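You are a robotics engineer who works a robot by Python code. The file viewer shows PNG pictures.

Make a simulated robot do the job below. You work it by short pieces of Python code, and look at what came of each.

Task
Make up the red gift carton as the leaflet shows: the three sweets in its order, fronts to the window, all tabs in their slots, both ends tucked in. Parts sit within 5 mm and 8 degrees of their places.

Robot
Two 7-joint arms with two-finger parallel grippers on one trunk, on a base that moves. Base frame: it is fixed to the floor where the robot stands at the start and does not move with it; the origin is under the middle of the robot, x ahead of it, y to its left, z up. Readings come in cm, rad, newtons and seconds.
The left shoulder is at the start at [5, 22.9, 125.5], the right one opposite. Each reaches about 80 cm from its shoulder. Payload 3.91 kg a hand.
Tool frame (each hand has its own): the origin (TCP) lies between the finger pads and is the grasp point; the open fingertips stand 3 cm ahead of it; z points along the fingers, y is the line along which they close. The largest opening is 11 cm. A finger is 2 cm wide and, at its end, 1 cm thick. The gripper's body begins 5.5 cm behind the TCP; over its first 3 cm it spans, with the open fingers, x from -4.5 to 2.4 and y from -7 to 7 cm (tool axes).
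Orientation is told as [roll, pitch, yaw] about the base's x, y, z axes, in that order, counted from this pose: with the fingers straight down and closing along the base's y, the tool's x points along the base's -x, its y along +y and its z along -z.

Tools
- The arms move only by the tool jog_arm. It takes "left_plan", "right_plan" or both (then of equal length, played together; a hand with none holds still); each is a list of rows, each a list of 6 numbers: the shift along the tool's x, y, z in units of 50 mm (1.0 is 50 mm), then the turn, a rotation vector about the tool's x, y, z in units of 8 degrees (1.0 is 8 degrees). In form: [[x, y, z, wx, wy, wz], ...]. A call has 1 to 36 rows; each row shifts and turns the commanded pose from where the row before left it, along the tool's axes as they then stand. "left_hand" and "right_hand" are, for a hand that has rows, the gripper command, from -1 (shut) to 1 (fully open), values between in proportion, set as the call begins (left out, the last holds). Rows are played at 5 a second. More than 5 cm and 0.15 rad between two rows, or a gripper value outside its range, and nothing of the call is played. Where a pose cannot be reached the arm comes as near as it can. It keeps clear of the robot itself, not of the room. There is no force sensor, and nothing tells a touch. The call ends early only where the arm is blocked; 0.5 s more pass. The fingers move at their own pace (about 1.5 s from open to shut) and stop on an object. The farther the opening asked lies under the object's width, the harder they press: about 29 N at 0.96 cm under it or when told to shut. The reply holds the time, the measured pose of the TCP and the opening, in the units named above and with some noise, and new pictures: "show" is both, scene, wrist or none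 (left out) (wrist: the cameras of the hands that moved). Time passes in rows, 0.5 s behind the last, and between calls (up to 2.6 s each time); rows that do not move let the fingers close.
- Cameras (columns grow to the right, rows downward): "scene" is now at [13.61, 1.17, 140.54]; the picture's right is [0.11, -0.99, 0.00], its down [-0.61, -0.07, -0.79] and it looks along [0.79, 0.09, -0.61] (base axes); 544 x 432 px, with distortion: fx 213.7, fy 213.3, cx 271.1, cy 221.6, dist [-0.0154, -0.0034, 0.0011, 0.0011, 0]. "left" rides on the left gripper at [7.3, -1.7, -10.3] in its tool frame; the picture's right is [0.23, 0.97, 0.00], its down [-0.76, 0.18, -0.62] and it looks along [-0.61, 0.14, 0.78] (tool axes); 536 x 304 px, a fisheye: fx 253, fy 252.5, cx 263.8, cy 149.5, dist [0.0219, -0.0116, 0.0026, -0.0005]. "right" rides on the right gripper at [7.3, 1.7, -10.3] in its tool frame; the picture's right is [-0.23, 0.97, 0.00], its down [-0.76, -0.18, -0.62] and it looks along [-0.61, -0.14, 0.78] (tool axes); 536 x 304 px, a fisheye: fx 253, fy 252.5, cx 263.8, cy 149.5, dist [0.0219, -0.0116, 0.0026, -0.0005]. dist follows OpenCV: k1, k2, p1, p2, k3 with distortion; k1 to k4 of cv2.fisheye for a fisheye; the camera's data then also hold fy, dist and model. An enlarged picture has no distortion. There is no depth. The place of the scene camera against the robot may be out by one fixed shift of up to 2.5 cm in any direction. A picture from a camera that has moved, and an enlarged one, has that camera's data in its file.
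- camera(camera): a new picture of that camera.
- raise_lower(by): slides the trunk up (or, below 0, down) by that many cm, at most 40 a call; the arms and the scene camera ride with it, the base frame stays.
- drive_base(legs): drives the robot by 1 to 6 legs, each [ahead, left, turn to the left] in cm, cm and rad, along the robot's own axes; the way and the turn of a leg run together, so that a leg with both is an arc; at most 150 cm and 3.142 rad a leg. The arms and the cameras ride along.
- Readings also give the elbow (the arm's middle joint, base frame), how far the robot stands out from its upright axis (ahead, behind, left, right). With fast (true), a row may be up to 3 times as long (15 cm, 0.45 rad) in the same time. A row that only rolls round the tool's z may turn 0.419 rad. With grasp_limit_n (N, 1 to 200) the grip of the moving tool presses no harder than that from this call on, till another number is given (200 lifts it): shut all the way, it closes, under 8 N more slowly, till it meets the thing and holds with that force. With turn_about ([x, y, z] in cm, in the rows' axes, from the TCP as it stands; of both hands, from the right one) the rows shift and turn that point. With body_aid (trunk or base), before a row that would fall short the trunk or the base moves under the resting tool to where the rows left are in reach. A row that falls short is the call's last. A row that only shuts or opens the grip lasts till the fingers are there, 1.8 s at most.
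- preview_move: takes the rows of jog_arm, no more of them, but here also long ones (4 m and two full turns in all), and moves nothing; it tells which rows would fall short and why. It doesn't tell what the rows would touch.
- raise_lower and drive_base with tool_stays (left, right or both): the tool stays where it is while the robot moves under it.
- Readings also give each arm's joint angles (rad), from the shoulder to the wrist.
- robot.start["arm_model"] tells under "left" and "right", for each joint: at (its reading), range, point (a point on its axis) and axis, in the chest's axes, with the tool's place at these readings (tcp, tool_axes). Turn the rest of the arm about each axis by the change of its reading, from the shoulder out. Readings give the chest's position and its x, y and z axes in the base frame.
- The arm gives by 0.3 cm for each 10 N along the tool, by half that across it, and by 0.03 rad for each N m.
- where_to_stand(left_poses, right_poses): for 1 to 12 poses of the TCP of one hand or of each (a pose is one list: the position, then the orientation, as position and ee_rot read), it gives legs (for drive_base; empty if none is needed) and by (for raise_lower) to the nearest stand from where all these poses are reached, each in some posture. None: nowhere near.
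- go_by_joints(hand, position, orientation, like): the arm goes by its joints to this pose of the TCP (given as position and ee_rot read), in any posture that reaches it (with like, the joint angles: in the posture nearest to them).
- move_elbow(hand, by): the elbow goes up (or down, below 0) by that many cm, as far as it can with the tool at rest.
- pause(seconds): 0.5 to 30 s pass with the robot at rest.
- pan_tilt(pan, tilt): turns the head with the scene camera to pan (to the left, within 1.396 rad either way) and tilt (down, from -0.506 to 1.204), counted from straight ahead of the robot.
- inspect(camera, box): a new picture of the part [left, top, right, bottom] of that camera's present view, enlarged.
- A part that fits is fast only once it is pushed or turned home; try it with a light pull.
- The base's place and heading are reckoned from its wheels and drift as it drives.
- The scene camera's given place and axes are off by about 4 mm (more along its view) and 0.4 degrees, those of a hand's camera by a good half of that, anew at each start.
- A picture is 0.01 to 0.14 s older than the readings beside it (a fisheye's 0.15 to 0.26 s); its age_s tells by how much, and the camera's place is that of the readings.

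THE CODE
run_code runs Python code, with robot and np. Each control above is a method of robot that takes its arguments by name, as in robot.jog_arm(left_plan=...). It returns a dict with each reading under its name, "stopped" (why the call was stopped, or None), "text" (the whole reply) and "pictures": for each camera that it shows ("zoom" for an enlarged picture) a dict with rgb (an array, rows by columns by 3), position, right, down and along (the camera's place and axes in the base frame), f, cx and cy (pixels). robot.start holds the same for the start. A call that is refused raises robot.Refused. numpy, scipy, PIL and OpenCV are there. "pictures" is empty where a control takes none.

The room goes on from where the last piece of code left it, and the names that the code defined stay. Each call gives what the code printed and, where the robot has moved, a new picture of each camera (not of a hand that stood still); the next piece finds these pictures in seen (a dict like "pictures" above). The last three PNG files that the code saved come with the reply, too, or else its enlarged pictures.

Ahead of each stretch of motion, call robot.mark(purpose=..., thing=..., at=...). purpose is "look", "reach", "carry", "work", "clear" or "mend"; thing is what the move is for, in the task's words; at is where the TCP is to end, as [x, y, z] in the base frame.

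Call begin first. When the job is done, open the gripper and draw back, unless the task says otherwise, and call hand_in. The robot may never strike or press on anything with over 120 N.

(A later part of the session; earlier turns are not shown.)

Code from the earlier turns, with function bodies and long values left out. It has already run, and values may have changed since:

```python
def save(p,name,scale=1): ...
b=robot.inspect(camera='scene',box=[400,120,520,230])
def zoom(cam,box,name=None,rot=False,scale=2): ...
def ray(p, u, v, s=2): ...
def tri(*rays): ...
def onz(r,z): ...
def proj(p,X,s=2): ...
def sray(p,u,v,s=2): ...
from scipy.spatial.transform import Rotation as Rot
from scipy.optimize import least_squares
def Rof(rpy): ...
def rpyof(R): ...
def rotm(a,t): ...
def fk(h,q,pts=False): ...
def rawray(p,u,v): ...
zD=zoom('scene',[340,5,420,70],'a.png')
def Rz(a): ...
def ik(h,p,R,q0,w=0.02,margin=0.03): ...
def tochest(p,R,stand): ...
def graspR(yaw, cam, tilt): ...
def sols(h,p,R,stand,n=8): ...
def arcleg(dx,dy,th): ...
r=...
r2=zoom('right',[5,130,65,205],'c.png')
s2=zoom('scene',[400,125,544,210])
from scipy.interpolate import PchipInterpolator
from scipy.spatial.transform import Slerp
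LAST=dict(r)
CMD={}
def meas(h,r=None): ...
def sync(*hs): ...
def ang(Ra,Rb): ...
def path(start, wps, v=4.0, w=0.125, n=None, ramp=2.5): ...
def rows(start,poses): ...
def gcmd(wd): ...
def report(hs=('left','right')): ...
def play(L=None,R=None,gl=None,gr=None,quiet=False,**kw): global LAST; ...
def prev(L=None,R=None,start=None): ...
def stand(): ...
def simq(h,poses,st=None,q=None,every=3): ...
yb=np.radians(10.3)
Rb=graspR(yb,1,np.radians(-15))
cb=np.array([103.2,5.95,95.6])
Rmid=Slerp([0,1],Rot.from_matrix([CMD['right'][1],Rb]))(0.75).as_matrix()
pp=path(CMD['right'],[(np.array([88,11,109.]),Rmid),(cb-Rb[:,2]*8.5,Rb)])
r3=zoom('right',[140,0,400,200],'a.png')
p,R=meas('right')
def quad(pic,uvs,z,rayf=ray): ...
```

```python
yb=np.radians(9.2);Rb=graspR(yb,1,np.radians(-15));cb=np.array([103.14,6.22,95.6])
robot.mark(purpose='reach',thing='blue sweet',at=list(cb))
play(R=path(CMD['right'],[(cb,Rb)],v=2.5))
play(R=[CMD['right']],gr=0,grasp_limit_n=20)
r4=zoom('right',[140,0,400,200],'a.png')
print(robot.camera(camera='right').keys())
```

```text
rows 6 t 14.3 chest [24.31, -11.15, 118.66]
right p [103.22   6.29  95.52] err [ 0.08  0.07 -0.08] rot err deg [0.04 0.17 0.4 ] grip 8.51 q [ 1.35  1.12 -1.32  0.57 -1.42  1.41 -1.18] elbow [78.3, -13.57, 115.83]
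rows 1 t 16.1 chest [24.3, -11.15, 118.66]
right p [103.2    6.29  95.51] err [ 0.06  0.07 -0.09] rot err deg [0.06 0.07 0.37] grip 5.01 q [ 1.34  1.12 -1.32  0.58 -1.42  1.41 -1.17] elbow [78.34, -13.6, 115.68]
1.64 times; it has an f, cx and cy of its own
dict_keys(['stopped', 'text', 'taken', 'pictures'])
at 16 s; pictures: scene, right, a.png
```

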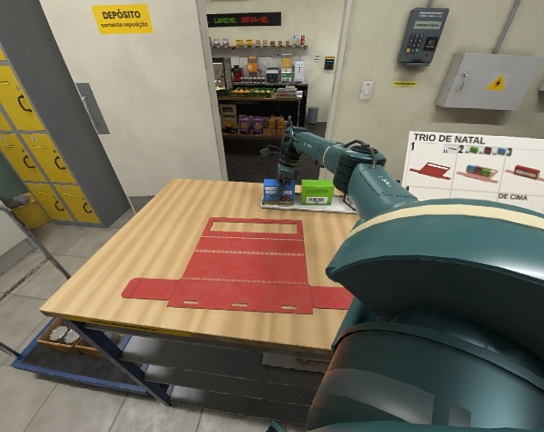

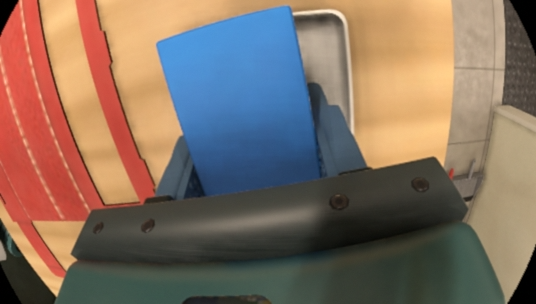

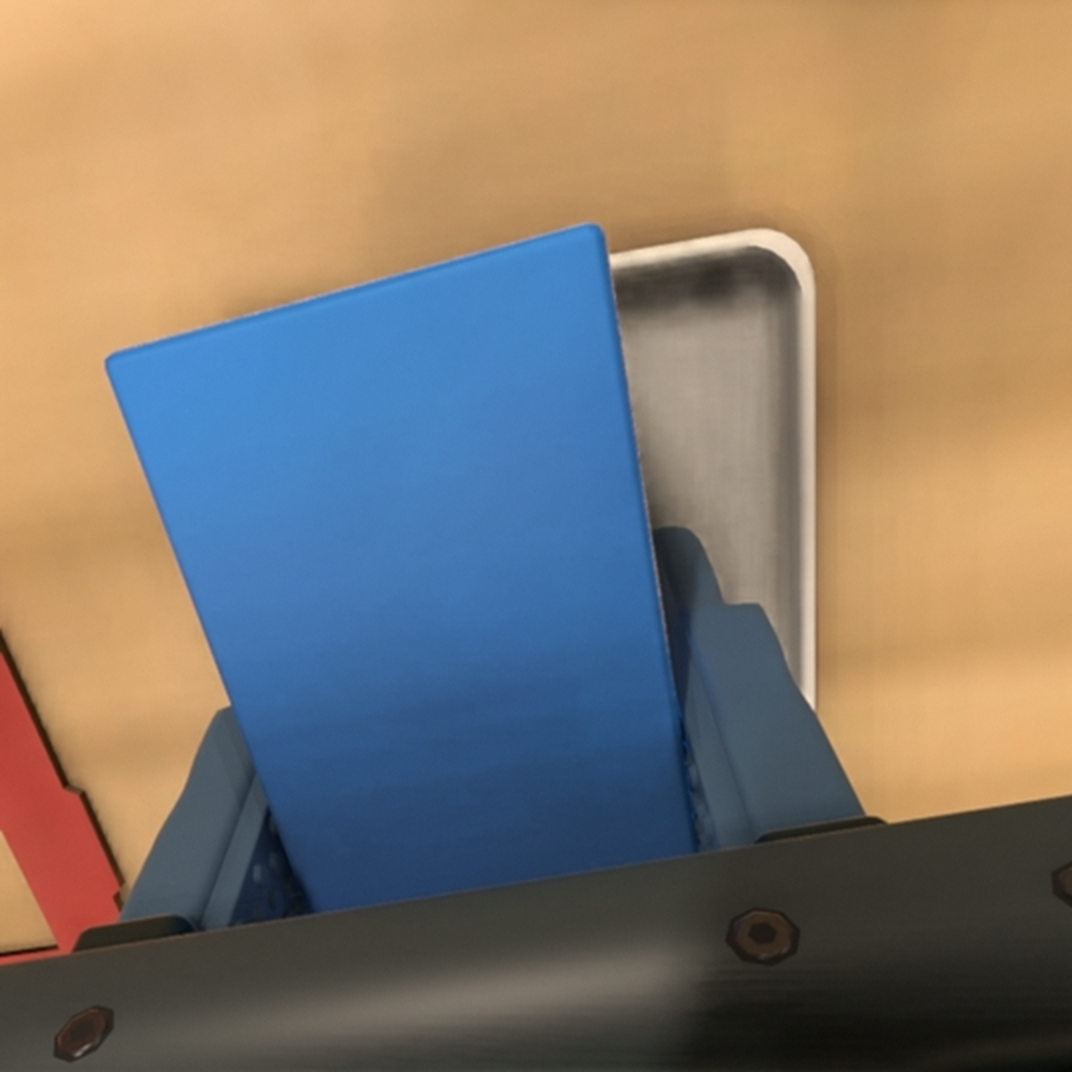

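```python
CY=np.radians(8.2);CO=np.array([58.37,7.27,0.])
def C(u,v,z): return CO+np.array([u*np.cos(CY)-v*np.sin(CY),u*np.sin(CY)+v*np.cos(CY),z])
def toC(p):
    d=np.array(p)-CO;return np.array([d[0]*np.cos(CY)+d[1]*np.sin(CY),-d[0]*np.sin(CY)+d[1]*np.cos(CY),d[2]])
Rp=graspR(CY,1,np.radians(-15));pb=C(4.3,9.83,95.5)
robot.mark(purpose='carry',thing='blue sweet',at=list(pb))
up=np.array([0,0,1.])
pp=path(CMD['right'],[(cb+up*2.6,Rb,2),(cb+[-6,1,5.5],Rb,3),(pb+[7,-1.5,5],Rp),(pb+up*2.5,Rp,3)])
simq('right',pp,every=5)
play(R=pp)
r5=zoom('right',[20,0,300,230],'a.png')
s3=zoom('scene',[150,240,330,325],'b.png')
```

```text
0 [103.14   6.22  96.05] [ 1.35  1.14 -1.32  0.6  -1.43  1.42 -1.15] 0.0 [ 78.11 -13.97 115.93]
5 [ 92.85   8.28 101.09] [ 1.39  1.4  -1.33  1.34 -1.46  1.42 -0.66] 0.0 [ 77.7  -22.03 117.85]
10 [ 72.66  14.88 100.7 ] [ 1.39  1.33 -1.35  1.98 -1.61  1.37  0.08] 0.0 [ 78.06 -19.64 117.36]
15 [61.22 17.61 98.  ] [ 1.35  1.09 -1.4   2.16 -1.79  1.37  0.5 ] 0.0 [ 77.96 -12.67 115.53]
rows 16 t 19.6 chest [24.35, -11.23, 118.98]
right p [61.14 17.55 97.83] err [-0.08 -0.06 -0.17] rot err deg [-0.1  -0.01  0.21] grip 5.01 q [ 1.38  1.1  -1.45  2.15 -1.79  1.35  0.5 ] elbow [77.98, -12.76, 116.18]
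1.11 times; it has an f, cx and cy of its own
3.00 times; it has an f, cx and cy of its own
at 20 s; pictures: scene, right, a.png, b.png
```

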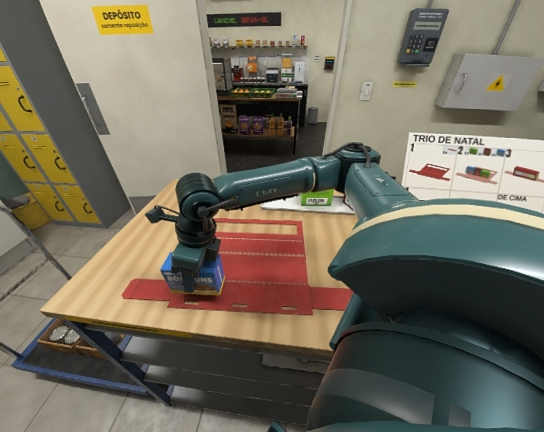

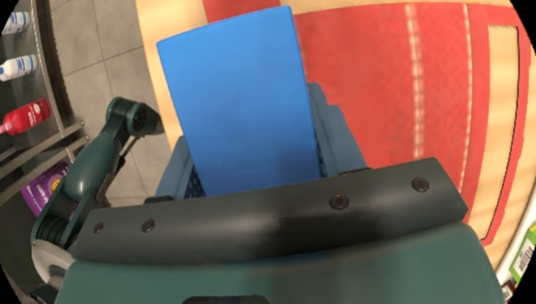

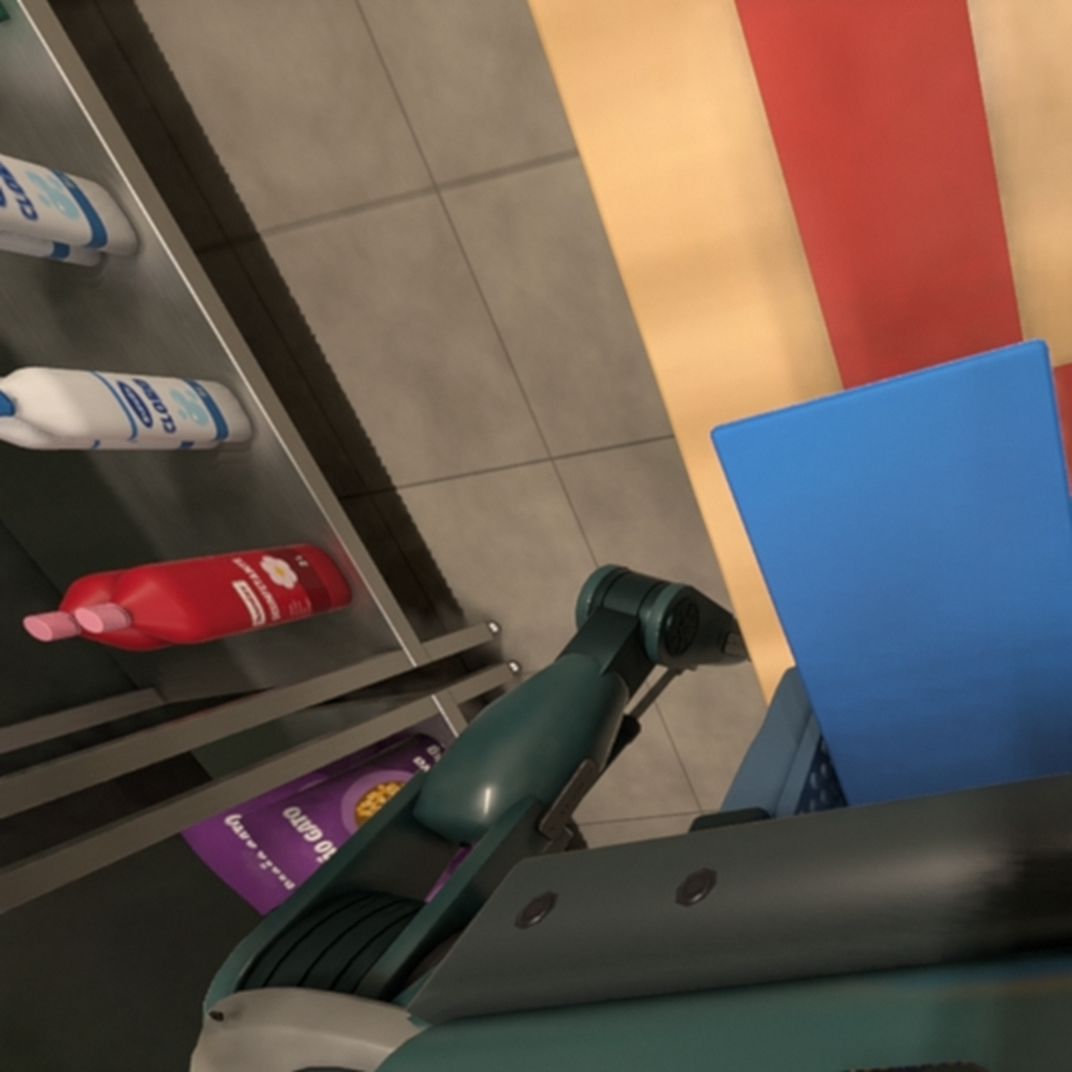

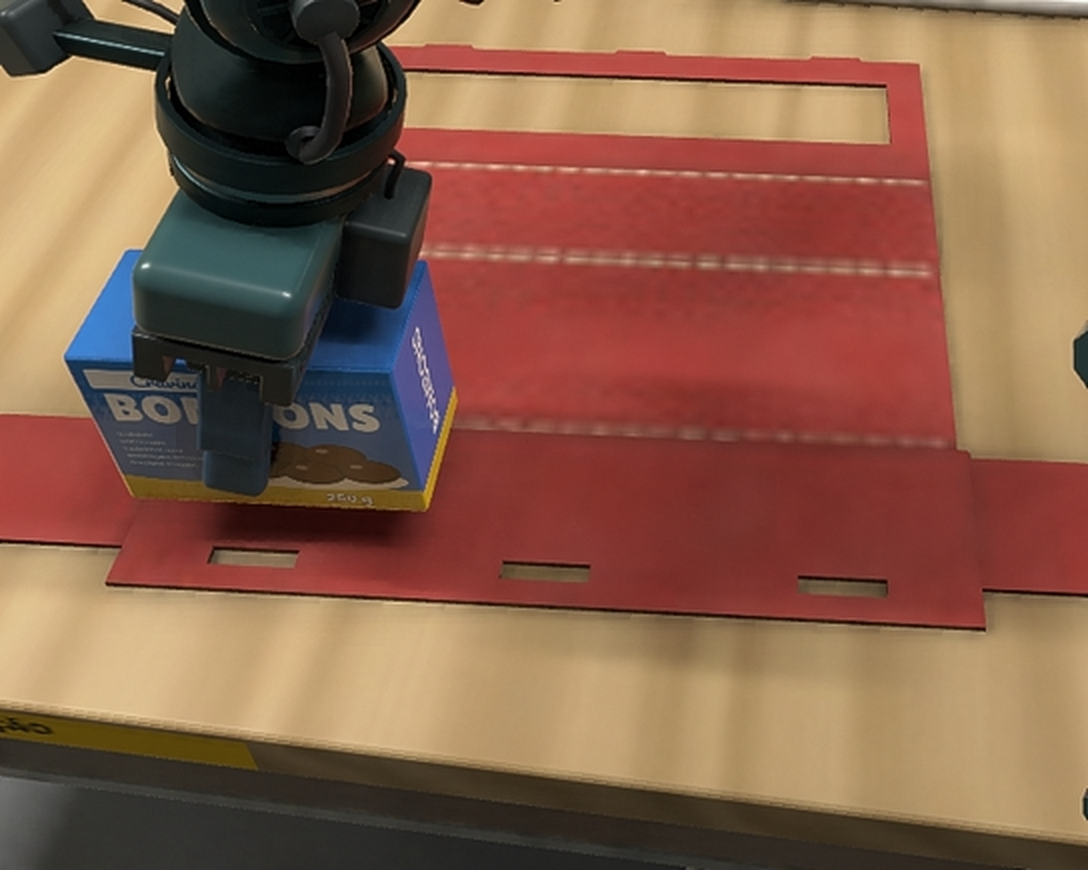

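```python
r6=zoom('right',[200,0,460,160],'a.png')
print('flap front',toC(onz(ray(r5,736,2),90.25)),toC(onz(ray(r5,844,387),90.25)))
print('flap back',toC(onz(ray(r5,966,2),90.25)),toC(onz(ray(r5,1023,338),90.25)))
print('back edge',toC(onz(ray(r5,1062,365),90.25)))
zt=98.35+2.4
print('sweet',toC(onz(ray(r5,711,431),zt)),toC(onz(ray(r5,1046,338),zt)),toC(onz(ray(r5,847,805),zt)))
print('sweet at pick',onz(ray(r4,105,359),98.35),onz(ray(r4,602,221),98.35),tri(ray(r4,105,359),ray(r3,286,213)),tri(ray(r4,602,221),ray(r3,562,140)))
```

```text
1.48 times; it has an f, cx and cy of its own
flap front [ 1.18 25.49 90.25] [ 1.19 16.94 90.25]
flap back [ 6.7  24.09 90.25] [ 6.75 16.96 90.25]
back edge [ 7.74 16.03 90.25]
sweet [  1.72  15.33 100.75] [  6.65  15.37 100.75] [  1.66   8.72 100.75]
sweet at pick [99.75 11.35 98.35] [104.64  12.2   98.35] (array([99.75, 11.39, 98.41]), array([0.05, 0.05])) (array([104.59,  12.06,  99.28]), array([0., 0.]))
at 20 s; pictures: a.png
```

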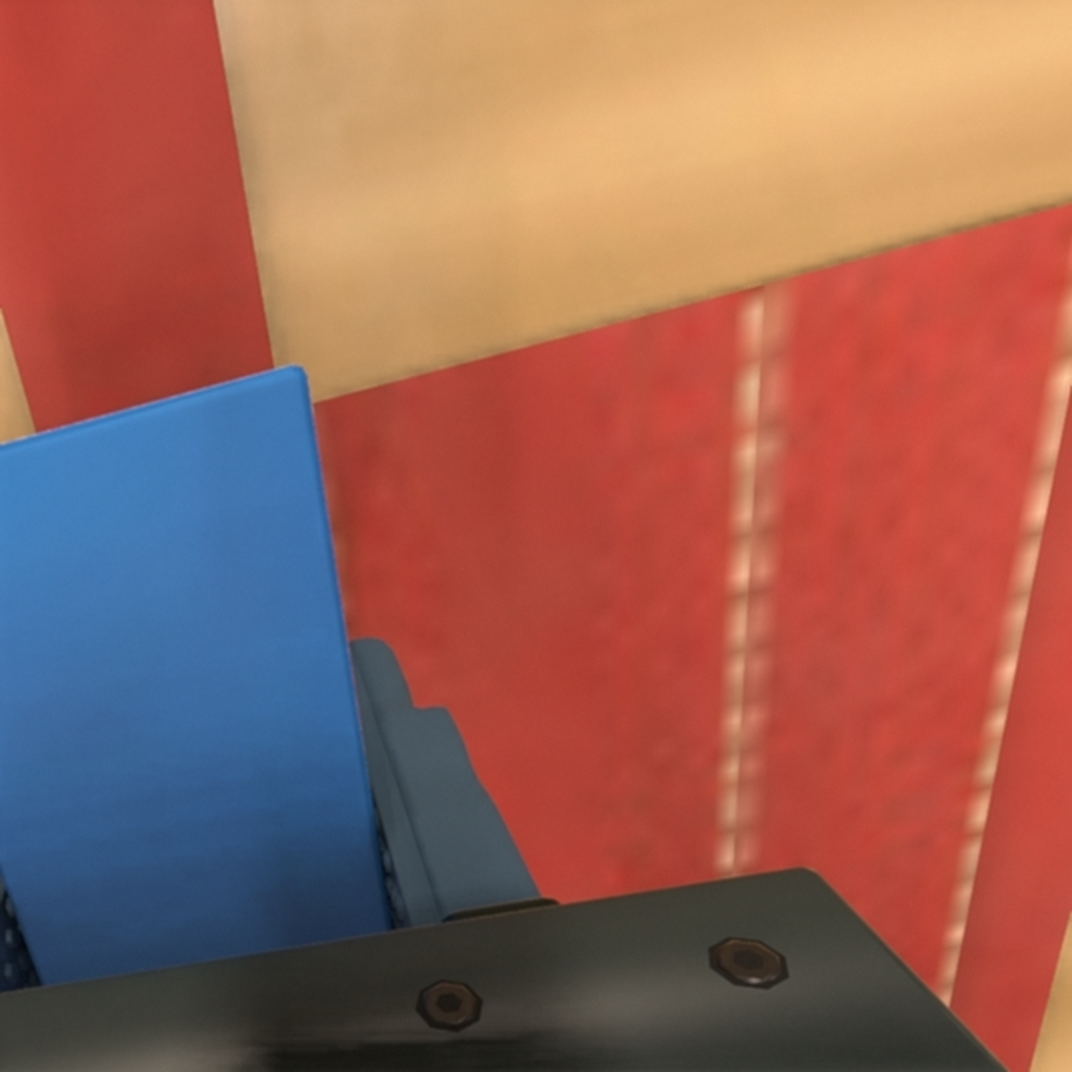

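```python
for uv in [(314,403),(763,286),(1070,204)]: print(toC(onz(ray(r6,*uv),90.25)))
for uv in [(752,400),(734,860),(1064,370),(946,990)]: print('crease',toC(onz(ray(r6,*uv),90.25)))
# scene camera fitted to the blank
M={'FL':(0,16.05),'FR':(0,-16.05),'BR':(7.35,-16.05),'farR':(32.92,-15.58),'winFR':(30.85,-13.72),'winNR':(25.97,-13.72),'sLfl':(1.63,12.6),'sLfr':(1.63,9.33),'sMfl':(1.63,1.64),'sMfr':(1.63,-1.64),'sRfl':(1.63,-9.33),'sRfr':(1.63,-12.6),'flapRn':(1.48,-16.05),'flapRf':(7.0,-16.05),'flapLn':(1.48,16.05),'farL':(32.92,15.58),'winFL':(30.85,13.72),'winNL':(25.97,13.72),'BL':(7.35,16.05),'chLn':(1.48,27.2),'chLf':(7.0,27.2)}
def fitcam(pic,ob,s=2,wr=0.0):
    X=np.array([[*M[k],0] if isinstance(k,str) else k for k in ob],float);U=np.array(list(ob.values()),float)
    Q=Rz(-CY);p0=toC(pic['position'])-[0,0,90.25];A0=Q@np.c_[pic['right'],pic['down'],pic['along']]
    def mk(x):
        A=Rot.from_rotvec(x[3:]).as_matrix()@A0;return dict(position=p0+x[:3],right=A[:,0],down=A[:,1],along=A[:,2],f=pic['f'],cx=pic['cx'],cy=pic['cy'])
    def f(x): c=mk(x);return np.r_[np.concatenate([proj(c,a,s)-u for a,u in zip(X,U)]),wr*x[3:5]]
    so=least_squares(f,np.zeros(6));print('fit',so.x[:3],np.degrees(so.x[3:]),'rms',np.sqrt(np.mean(so.fun**2)).round(2));return mk(so.x)
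c3=fitcam(s3,{'FL':(106,581),'FR':(986,627),'BR':(970,452),'farR':(919,64),'winFR':(886,85),'winNR':(890,143),'sLfl':(214,548),'sLfr':(299,551),'sMfl':(503,562),'sMfr':(590,565),'sRfl':(798,577),'sRfr':(887,580),'flapRn':(984,589),'flapRf':(972,460),'flapLn':(122,545)})
for z in (2.3,2.5):
    print([onz(ray(c3,*uv),z) for uv in [(133,498),(428,512),(459,397)]],[onz(ray(c3,*uv),z+8) for uv in [(65,356),(389,371),(427,263),(128,251)]])
```

```text
[ 7.49 16.02 90.25]
[16.79 16.03 90.25]
[22.35 16.07 90.25]
crease [16.7  13.97 90.25]
crease [16.89  2.7  90.25]
crease [22.83 13.13 90.25]
crease [22.92 -2.74 90.25]
fit [-0.21  1.88 -0.07] [ 0.1  -0.03  0.09] rms 0.9
[array([ 2.04, 15.2 ,  2.3 ]), array([2.05, 4.22, 2.3 ]), array([7.18, 4.25, 2.3 ])] [array([ 2.04, 15.13, 10.3 ]), array([ 2. ,  4.3, 10.3]), array([ 6.81,  4.24, 10.3 ]), array([ 6.82, 15.1 , 10.3 ])]
[array([ 1.91, 15.09,  2.5 ]), array([1.92, 4.16, 2.5 ]), array([7.03, 4.19, 2.5 ])] [array([ 1.88, 14.99, 10.5 ]), array([ 1.84,  4.22, 10.5 ]), array([ 6.62,  4.16, 10.5 ]), array([ 6.63, 14.96, 10.5 ])]
at 20 s; pictures: none, as the robot has not moved
```

```python
pb=C(4.17,10.16,95.3)
robot.mark(purpose='carry',thing='blue sweet',at=list(pb))
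play(R=path(CMD['right'],[(pb+up*1.0,Rp,1.2),(pb,Rp,0.6)]))
s4=zoom('scene',[150,250,240,320],'b.png')
```

```text
rows 6 t 20.9 chest [24.34, -11.27, 118.99]
right p [61.2  17.83 95.43] err [ 0.15 -0.09  0.13] rot err deg [0.01 0.   0.27] grip 5.01 q [ 1.33  1.08 -1.47  2.14 -1.85  1.3   0.5 ] elbow [77.91, -12.33, 115.14]
5.96 times; it has an f, cx and cy of its own
at 21 s; pictures: scene, right, b.png
```

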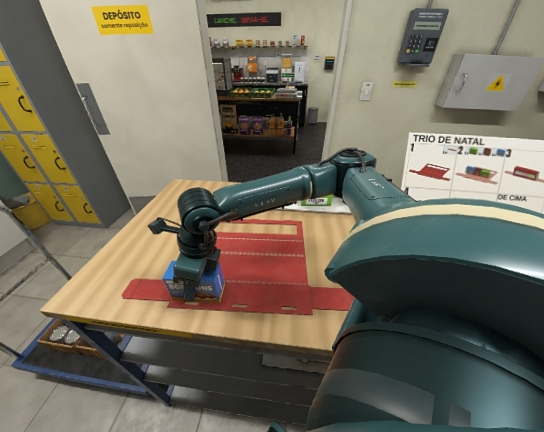

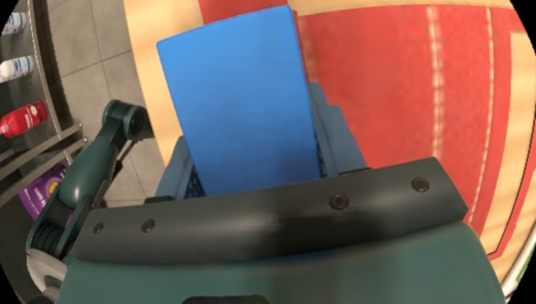

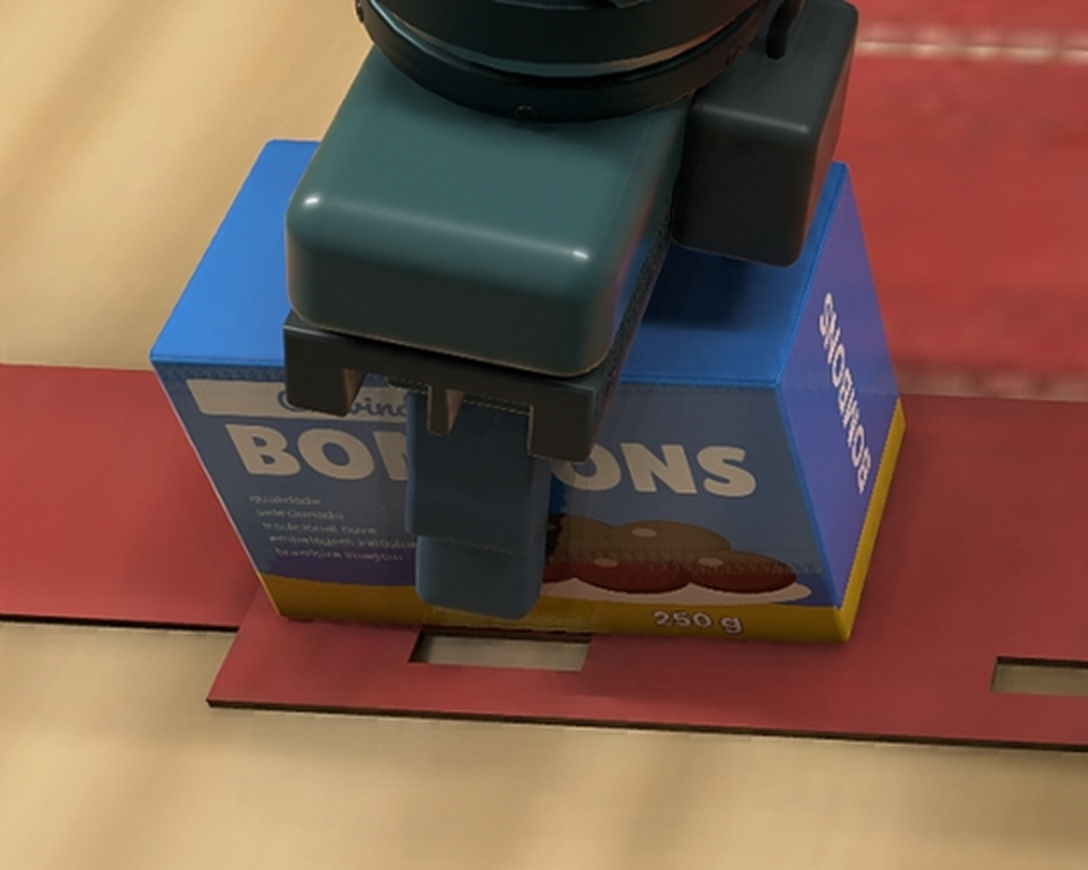

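```python
def samecam(c,ref,pic):
    # carry the fitted pose of picture ref over to picture pic (same camera, maybe moved a little)
    A0=np.c_[ref['right'],ref['down'],ref['along']];A1=np.c_[c['right'],c['down'],c['along']];Q=A1@A0.T
    return dict(position=c['position']+Q@(pic['position']-ref['position']),right=Q@pic['right'],down=Q@pic['down'],along=Q@pic['along'],f=pic['f'],cx=pic['cx'],cy=pic['cy'])
c4=samecam(c3,s3,s4)
for n,uv in [('FL',(207,700)),('sLfl',(421,630)),('sLfr',(592,634)),('sMfl',(996,657)),('footL',(281,619)),('footR',(847,644)),('footRB',(906,428))]: print(n,onz(ray(c4,*uv),0))
print([onz(ray(c4,*uv),8) for uv in [(150,356),(779,386),(847,165),(270,140)]])
```

```text
FL [-0.05 16.02  0.  ]
sLfl [ 1.56 12.61  0.  ]
sLfr [1.65 9.36 0.  ]
sMfl [1.59 1.66 0.  ]
footL [ 1.64 15.35  0.  ]
footR [1.7  4.51 0.  ]
footRB [6.5  4.49 0.  ]
[array([ 1.6 , 15.28,  8.  ]), array([1.57, 4.43, 8.  ]), array([6.43, 4.48, 8.  ]), array([ 6.46, 15.3 ,  8.  ])]
at 21 s; pictures: none, as the robot has not moved
```

```python
pb=C(4.47,10.1,95.45)
robot.mark(purpose='carry',thing='blue sweet',at=list(pb))
play(R=[(C(4.2,10.15,95.7),Rp),(C(4.47,10.1,95.8),Rp),(C(4.47,10.1,95.65),Rp),(pb,Rp)])
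s4=zoom('scene',[150,250,240,320],'b.png');c4=samecam(c3,s3,s4)
sG=zoom('scene',[290,165,380,220],'a.png')
```

```text
rows 4 t 22.1 chest [24.35, -11.24, 118.98]
right p [61.45 17.86 95.47] err [ 0.1  -0.04  0.02] rot err deg [-0.05 -0.01  0.27] grip 5.01 q [ 1.33  1.09 -1.47  2.13 -1.85  1.3   0.49] elbow [77.72, -12.56, 115.21]
5.96 times; it has an f, cx and cy of its own
6.01 times; it has an f, cx and cy of its own
at 22 s; pictures: scene, b.png, a.png
```

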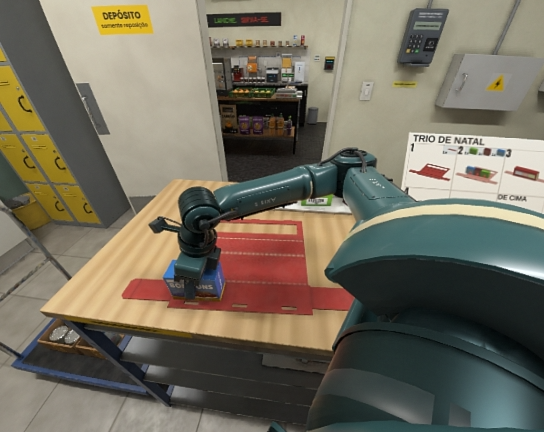

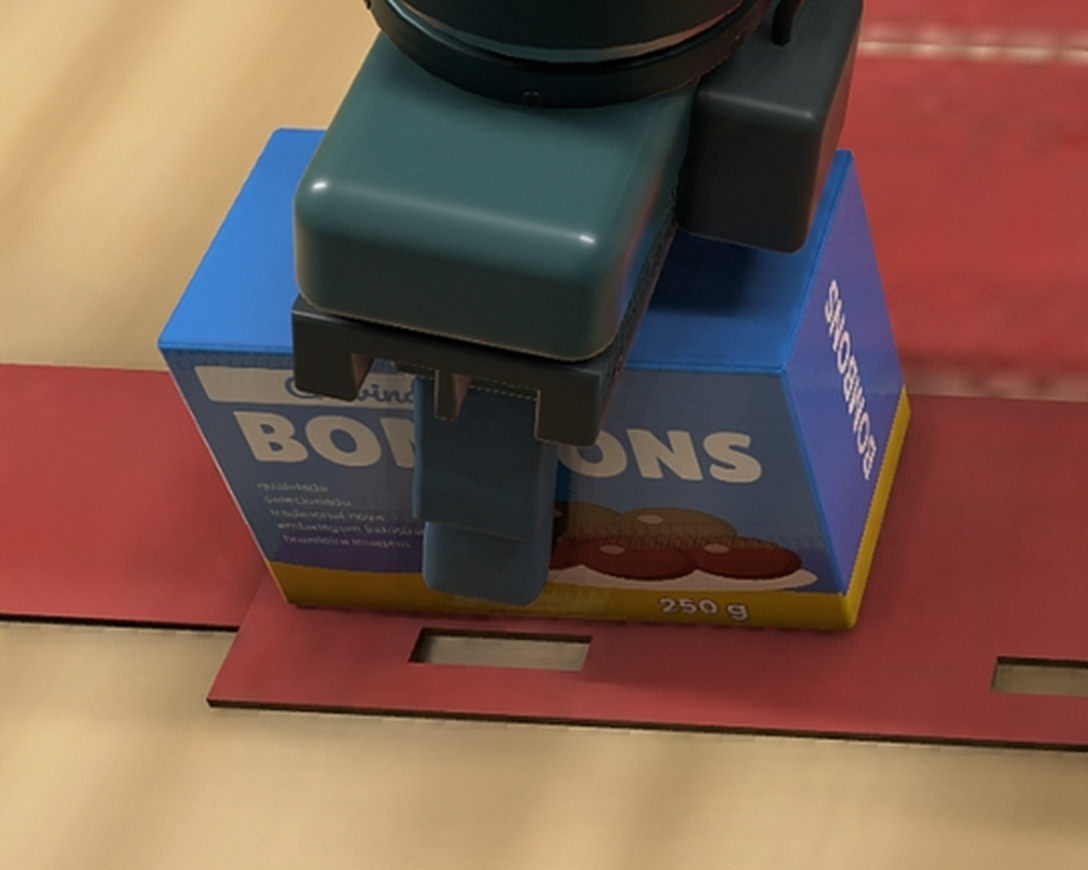

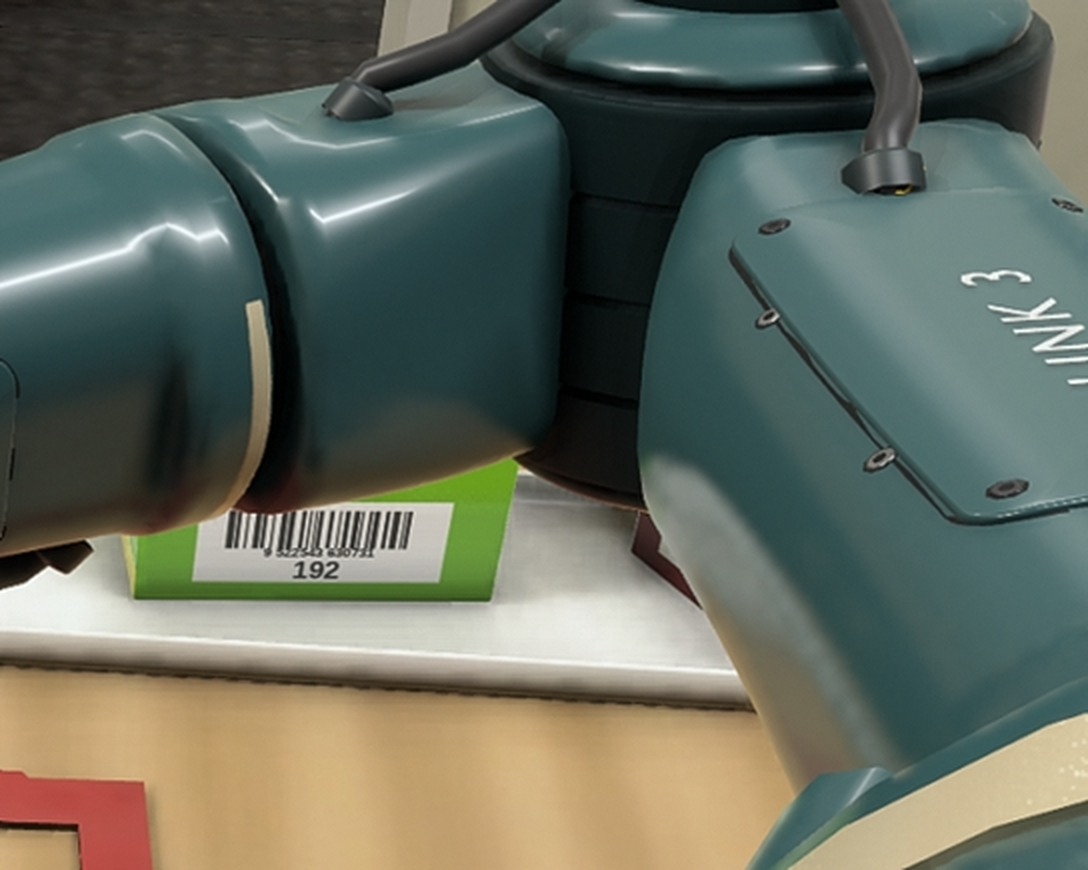

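```python
print([onz(ray(c4,*uv),0) for uv in [(288,605),(854,630),(911,414)]])
bl=onz(sray(zD,768,862),90.3);br=onz(sray(b['pictures']['zoom'],334,359,1),90.3);print(bl,br)
e=(br-bl)/np.linalg.norm(br-bl)
o,d=ray(s2,73,189);o=o+np.array([-0.5,1.85,-0.07])
t=((bl-o)@e)/(d@e);print('leaflet top left',o+t*d)
yr=np.radians(122.3);cr=np.array([105.7,-21.7,95.6])
for tl in (0,10):
    Rr=graspR(yr,1,np.radians(tl))
    p0=CMD['right'][0]
    sl=Slerp([0,1],Rot.from_matrix([Rp,Rr]))
    pp=path(CMD['right'],[(p0+up*6.5-Rp[:,2]*0,Rp,3),(np.array([70,12,106.]),sl(0.2).as_matrix()),(np.array([95,-10,107.]),sl(0.8).as_matrix()),(cr-Rr[:,2]*8.5,Rr),(cr,Rr)])
    simq('right',pp,every=4)
```

```text
[array([ 1.93, 15.35,  0.  ]), array([1.99, 4.46, 0.  ]), array([6.83, 4.48, 0.  ])]
[ 93.21 -33.53  90.3 ] [ 95.27 -75.38  90.3 ]
leaflet top left [110.36 -32.69 115.98]
0 [61.35 17.9  96.14] [ 1.34  1.08 -1.46  2.13 -1.84  1.32  0.5 ] 0.0 [ 77.94 -12.47 115.46]
4 [ 63.91  16.23 104.31] [ 1.49  1.17 -1.35  2.13 -1.59  1.48  0.21] 0.0 [ 78.32 -14.85 118.31]
8 [ 75.06   8.04 106.38] [ 1.51  1.49 -1.3   1.99 -1.42  1.58 -0.7 ] 0.0 [ 77.12 -24.76 119.23]
12 [ 84.75  -0.27 106.85] [ 1.51  1.66 -1.3   1.76 -1.41  1.7  -1.55] 0.0 [ 75.31 -29.49 119.56]
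16 [ 94.46  -9.47 107.  ] [ 1.5   1.71 -1.29  1.41 -1.53  1.79 -2.42] 0.0 [ 74.58 -30.92 119.7 ]
19 [103.48 -19.18 105.72] [ 1.11  1.73 -1.03  1.07 -1.58  1.65 -2.97] 2.61 [ 74.44 -31.   121.35]
20 [105.4  -21.35 104.72] [ 1.02  1.78 -1.05  1.11 -1.57  1.53 -2.97] 5.13 [ 73.85 -31.87 122.25]
21 [105.7  -21.7  103.16] [ 1.02  1.79 -1.12  1.15 -1.57  1.46 -2.97] 5.82 [ 73.66 -32.16 122.33]
22 [105.7  -21.7   99.41] [ 1.12  1.77 -1.3   1.15 -1.57  1.37 -2.97] 5.65 [ 73.88 -31.99 121.31]
23 [105.7  -21.7   96.56] [ 1.21  1.75 -1.45  1.14 -1.57  1.31 -2.97] 5.56 [ 74.09 -31.73 120.48]
24 [105.7 -21.7  95.6] [ 1.24  1.74 -1.51  1.14 -1.57  1.28 -2.97] 5.54 [ 74.16 -31.63 120.17]
0 [61.35 17.9  96.17] [ 1.34  1.08 -1.46  2.13 -1.84  1.32  0.5 ] 0.0 [ 77.94 -12.47 115.47]
4 [ 64.44  15.87 104.55] [ 1.5   1.18 -1.35  2.13 -1.59  1.5   0.18] 0.0 [ 78.33 -15.12 118.45]
8 [ 75.95   7.42 106.43] [ 1.52  1.51 -1.31  2.01 -1.48  1.6  -0.73] 0.0 [ 77.   -25.14 119.3 ]
12 [ 86.17  -1.2  106.88] [ 1.52  1.7  -1.31  1.8  -1.51  1.66 -1.62] 0.0 [ 74.72 -30.65 119.6 ]
16 [ 96.07 -11.27 106.96] [ 1.51  1.8  -1.31  1.49 -1.59  1.64 -2.52] 0.0 [ 73.07 -33.41 119.78]
18 [101.52 -19.08 105.83] [ 1.42  1.84 -1.29  1.24 -1.58  1.55 -2.97] 0.56 [ 72.38 -34.34 120.51]
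19 [103.64 -21.89 104.78] [ 1.27  1.89 -1.28  1.27 -1.57  1.41 -2.97] 3.44 [ 71.59 -35.23 121.86]
20 [104.77 -22.48 103.26] [ 1.19  1.9  -1.3   1.29 -1.57  1.3  -2.97] 4.71 [ 71.56 -35.16 122.5 ]
21 [105.48 -22.29  99.51] [ 1.22  1.86 -1.42  1.26 -1.57  1.2  -2.97] 4.74 [ 72.17 -34.49 121.69]
22 [105.68 -21.9   96.6 ] [ 1.27  1.83 -1.53  1.24 -1.57  1.13 -2.97] 4.61 [ 72.66 -33.92 120.88]
23 [105.7 -21.7  95.6] [ 1.29  1.82 -1.58  1.23 -1.57  1.11 -2.97] 4.54 [ 72.83 -33.7  120.56]
at 22 s; pictures: none, as the robot has not moved
```

```python
def gR(yawdeg,tilt,cam=1): return graspR(np.radians(yawdeg),cam,np.radians(tilt))
p0=CMD['right'][0];Rr=gR(122.3,0)
wp=[(p0+up*6.5+[0,-0.5,0],Rp,3),(np.array([68,14,106.]),gR(-35,-10)),(np.array([82,6,107.]),gR(-115,-4)),(np.array([96,-7,107.]),gR(-200,0)),(np.array([103.5,-17.5,105.8]),gR(-235,0)),(cr+up*8.5,Rr,3)]
pp=path(CMD['right'],wp,w=0.14)
print(len(pp));simq('right',pp+[(cr,Rr)],every=4);prev(R=pp+[(cr,Rr)])
```

```text
37
0 [61.35 17.88 96.17] [ 1.34  1.08 -1.46  2.13 -1.84  1.32  0.5 ] 0.0 [ 77.94 -12.49 115.47]
4 [ 62.3   16.68 103.76] [ 1.49  1.11 -1.37  2.17 -1.67  1.52  0.71] 0.0 [ 78.17 -12.85 118.19]
8 [ 68.16  13.91 106.02] [ 1.55  1.2  -1.35  2.1  -1.63  1.67  1.1 ] 0.0 [ 78.35 -15.7  119.17]
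12 [ 73.61  11.05 106.64] [ 1.56  1.3  -1.34  2.01 -1.61  1.74  1.46] 0.0 [ 78.22 -18.86 119.35]
16 [ 79.28   7.81 106.96] [ 1.57  1.38 -1.34  1.88 -1.59  1.79  1.79] 0.0 [ 77.87 -21.49 119.4 ]
20 [ 84.63   4.03 107.  ] [ 1.56  1.47 -1.34  1.74 -1.59  1.81  2.12] 0.0 [ 77.33 -23.99 119.4 ]
24 [ 89.62  -0.31 107.  ] [ 1.56  1.55 -1.34  1.59 -1.6   1.81  2.46] 0.0 [ 76.61 -26.33 119.41]
28 [ 94.97  -5.86 107.  ] [ 1.57  1.61 -1.34  1.4  -1.61  1.8   2.76] 0.0 [ 75.93 -28.12 119.43]
32 [101.74 -14.7  106.28] [ 1.57  1.62 -1.33  1.05 -1.69  1.77  2.94] 0.0 [ 75.73 -28.58 119.45]
36 [105.7 -21.7 104.1] [ 1.56  1.57 -1.34  0.68 -1.74  1.71  2.82] 0.0 [ 76.35 -27.05 119.41]
37 [105.7 -21.7  95.6] [ 1.33  1.57 -1.56  0.68 -1.39  1.43  2.82] 0.0 [ 76.37 -26.99 118.51]
every row is in reach
at 22 s; pictures: scene
```

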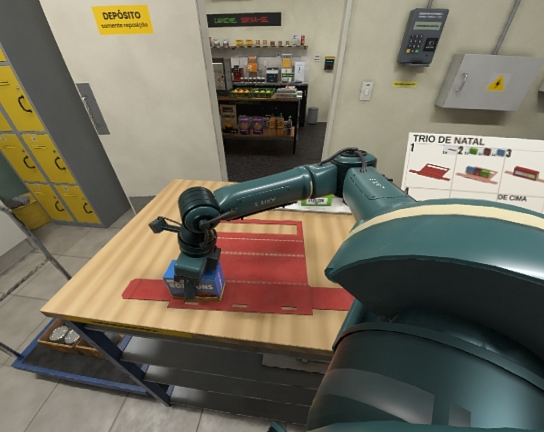

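```python
robot.mark(purpose='clear',thing='blue sweet',at=list(p0+up*7))
play(R=[CMD['right']],gr=8.0,quiet=True)
wp=[(p0+up*7+[0,-0.5,0],Rp,3),(np.array([68,14,106.]),gR(-35,-10)),(np.array([82,6,107.]),gR(-113,-4)),(np.array([96,-7,107.]),gR(-192,0)),(np.array([103.5,-17.5,105.8]),gR(-229,0)),(cr+up*8.5,Rr,3)]
pp=path(CMD['right'],wp,w=0.143);print(len(pp))
robot.mark(purpose='reach',thing='dark red sweet',at=list(cr))
play(R=pp)
r7=zoom('right',[140,0,400,200],'a.png')
s5=zoom('scene',[150,250,240,320],'b.png')
```

```text
36
rows 36 t 30.4 chest [24.22, -11.24, 118.74]
right p [105.82 -21.7  104.08] err [ 0.12  0.   -0.02] rot err deg [0.13 0.01 0.19] grip 8.02 q [ 1.39  1.57 -1.16  0.67 -1.76  1.71  2.81] elbow [76.28, -26.58, 119.23]
1.64 times; it has an f, cx and cy of its own
5.96 times; it has an f, cx and cy of its own
at 30 s; pictures: scene, right, a.png, b.png
```

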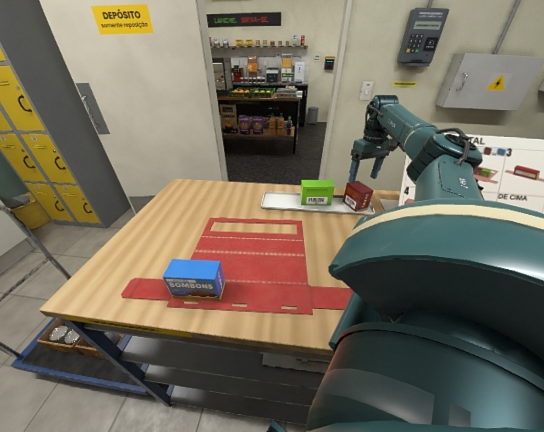

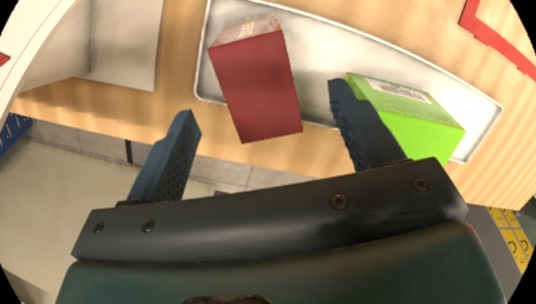

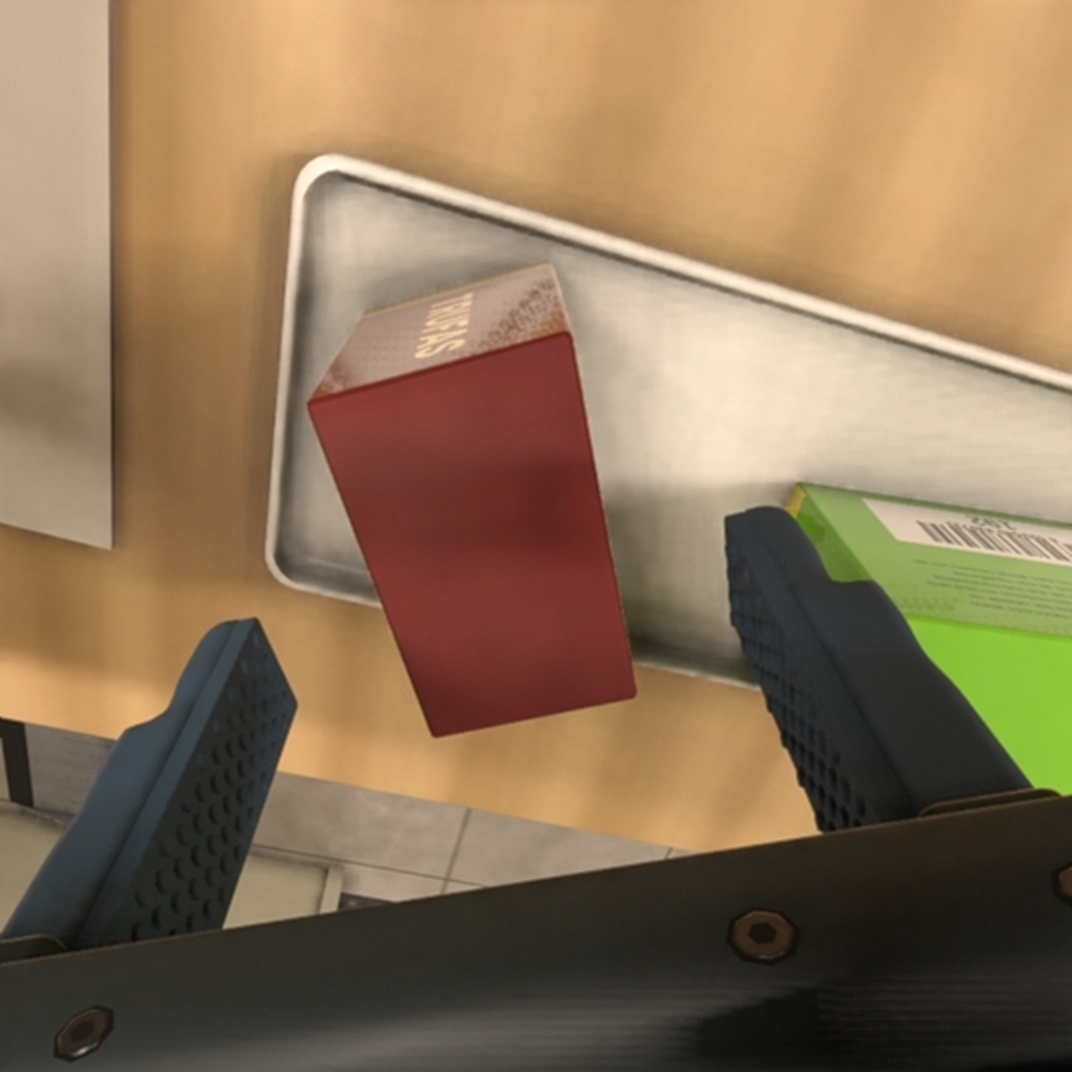

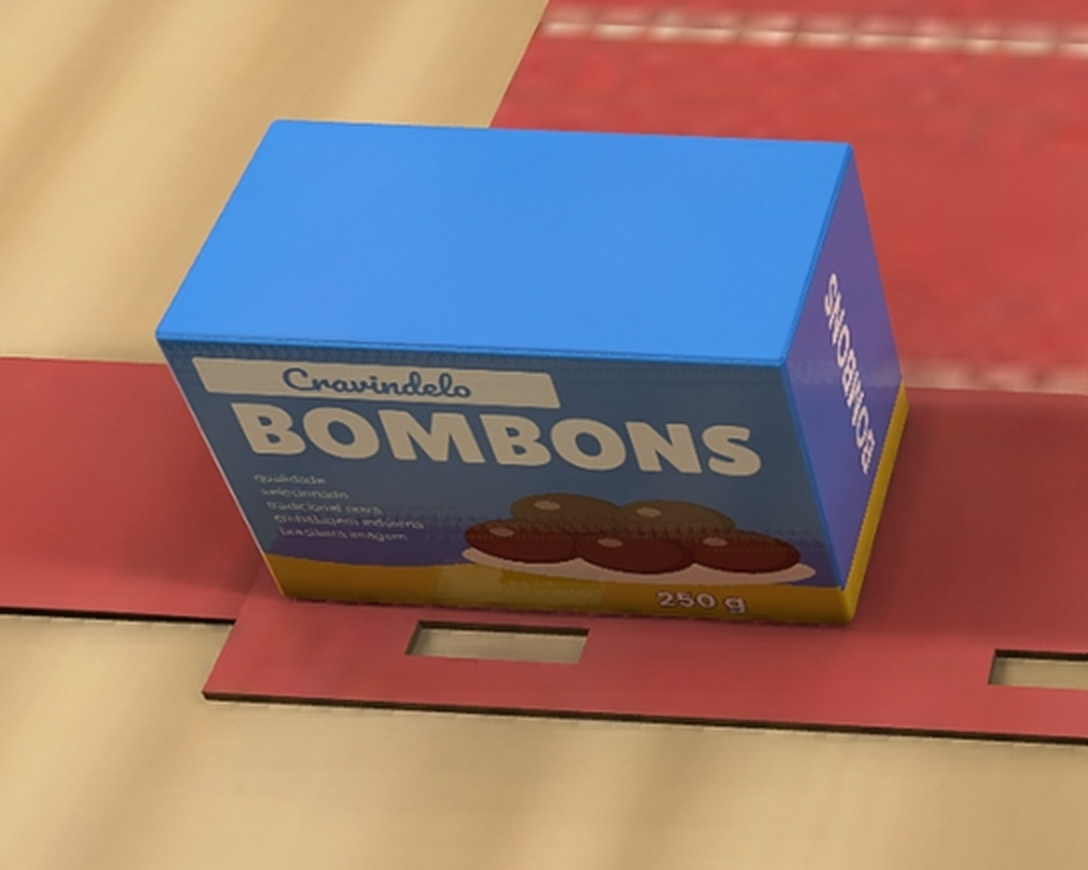

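```python
Q=quad(r7,[(307,402),(572,331),(637,696),(434,738)],98.4)
print(onz(ray(r7,552,263),90.4),onz(ray(r7,364,312),90.4),tri(ray(r7,552,263),(Q[1],up)))
print('green foot',onz(ray(r7,799,483),90.4),onz(ray(r7,1070,523),90.4))
c5=samecam(c3,s3,s5)
for n,uv in [('FL',(203,692)),('sLfl',(417,621)),('sMfl',(994,650)),('footL',(286,597)),('footR',(852,624)),('footRB',(909,407))]: print(n,onz(ray(c5,*uv),0))
print([onz(ray(c5,*uv),8) for uv in [(155,334),(785,364),(851,144),(274,120)]])
```

```text
98.4 c [105.98 -22.    98.4 ] sides [np.float64(4.89), np.float64(7.86), np.float64(4.88), np.float64(7.9)] dirs [np.float64(123.2), np.float64(33.2), np.float64(-56.2), np.float64(-146.7)]
[101.44 -22.06  90.4 ] [104.06 -26.21  90.4 ] (array([101.35, -22.12,  91.13]), array([0.01, 0.01]))
green foot [104.23 -13.27  90.4 ] [102.6   -4.95  90.4 ]
FL [-0.04 16.04  0.  ]
sLfl [ 1.59 12.66  0.  ]
sMfl [1.58 1.7  0.  ]
footL [ 1.95 15.33  0.  ]
footR [1.96 4.47 0.  ]
footRB [6.82 4.49 0.  ]
[array([ 1.87, 15.26,  8.  ]), array([1.83, 4.38, 8.  ]), array([6.72, 4.46, 8.  ]), array([ 6.73, 15.29,  8.  ])]
at 30 s; pictures: none, as the robot has not moved
```

```python
cr=np.array([106.22,-21.78,95.6]);Rr=gR(123.3,0)
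robot.mark(purpose='reach',thing='dark red sweet',at=list(cr))
play(R=path(CMD['right'],[(cr,Rr)],v=2.5),quiet=True)
play(R=[CMD['right']],gr=0,grasp_limit_n=20)
zr0=LAST['right_position'][2]
r8=zoom('right',[140,0,400,200])
assert 4.6<LAST['right_grip_width']<5.3
Rp=gR(8.2,0);pr=C(4.45,0.27,95.45)
wp=[(cr+up*3,Rr,2),(np.array([101.5,-21,103.]),gR(-233,0)),(np.array([93,-14,105.]),gR(-195,0)),(np.array([80,-4,104.]),gR(-105,0)),(np.array([70,2,102.]),gR(-25,0)),(C(5.5,-1.8,99.8),gR(5,0)),(C(4.45,-0.4,97.5),Rp,2)]
pp=path(CMD['right'],wp,w=0.143);print(len(pp));simq('right',pp,every=4);prev(R=pp)
```

```text
rows 1 t 33.9 chest [24.21, -11.26, 118.74]
right p [106.33 -21.77  95.71] err [0.11 0.01 0.11] rot err deg [ 0.08 -0.02  0.39] grip 4.92 q [ 1.15  1.52 -1.33  0.59 -1.43  1.46  2.75] elbow [76.9, -25.79, 117.79]
1.64 times; it has an f, cx and cy of its own
36
0 [106.22 -21.78  95.94] [ 1.16  1.53 -1.33  0.6  -1.44  1.46  2.77] 0.0 [ 76.6  -25.95 117.9 ]
4 [ 99.98 -20.36 103.53] [ 1.26  1.81 -1.25  1.16 -1.51  1.62  2.91] 0.0 [ 72.91 -33.33 121.01]
8 [ 92.94 -13.95 105.  ] [ 1.29  1.88 -1.23  1.56 -1.49  1.65  2.67] 0.0 [ 71.64 -35.02 121.5 ]
12 [ 87.65  -9.72 104.81] [ 1.31  1.88 -1.23  1.79 -1.47  1.65  2.33] 0.0 [ 71.64 -35.04 121.37]
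16 [ 83.17  -6.24 104.38] [ 1.32  1.84 -1.22  1.95 -1.47  1.64  1.95] 0.0 [ 72.32 -34.17 121.01]
20 [ 78.88  -3.27 103.86] [ 1.33  1.78 -1.22  2.07 -1.47  1.64  1.56] 0.0 [ 73.33 -32.73 120.54]
24 [ 75.08  -1.04 103.21] [ 1.33  1.72 -1.22  2.17 -1.48  1.64  1.15] 0.0 [ 74.37 -31.02 120.04]
28 [ 70.88   1.44 102.22] [ 1.32  1.61 -1.23  2.26 -1.51  1.63  0.77] 0.0 [ 75.78 -28.15 119.23]
32 [ 64.5    5.91 100.12] [ 1.3   1.36 -1.26  2.32 -1.58  1.64  0.49] 0.0 [ 77.78 -20.99 117.1 ]
35 [62.83  7.51 97.5 ] [ 1.25  1.27 -1.31  2.31 -1.67  1.6   0.45] 0.0 [ 77.98 -18.45 115.82]
every row is in reach
at 34 s; pictures: scene, right, 107_zoom.png
```

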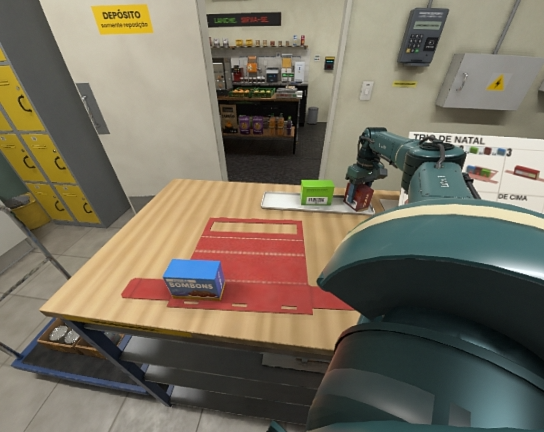

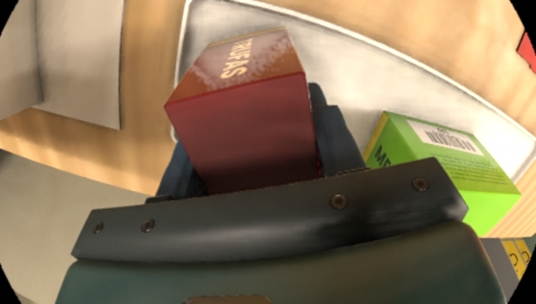

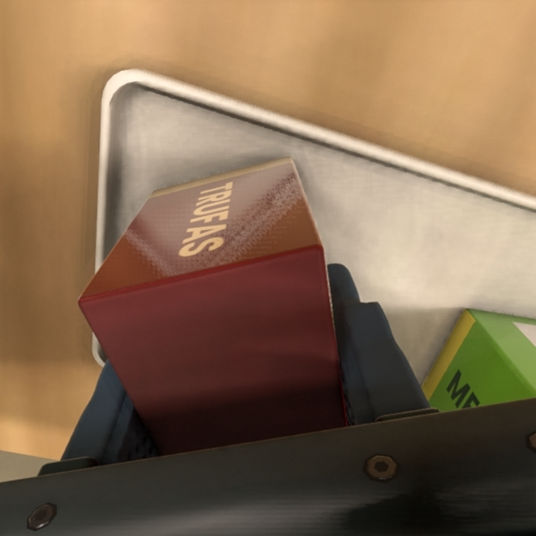

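```python
robot.mark(purpose='carry',thing='dark red sweet',at=list(pr))
play(R=pp)
s6=zoom('scene',[185,245,285,325],'b.png')
r9=zoom('right',[140,0,400,200],'a.png')
```

```text
rows 36 t 41.5 chest [24.17, -11.32, 118.84]
right p [62.92  7.29 98.73] err [ 0.09 -0.22  1.23] rot err deg [ 0.24 -0.08  0.04] grip 4.92 q [ 1.3   1.29 -1.31  2.31 -1.63  1.62  0.45] elbow [77.97, -18.87, 116.42]
5.39 times; it has an f, cx and cy of its own
1.64 times; it has an f, cx and cy of its own
at 41 s; pictures: scene, right, b.png, a.png
```

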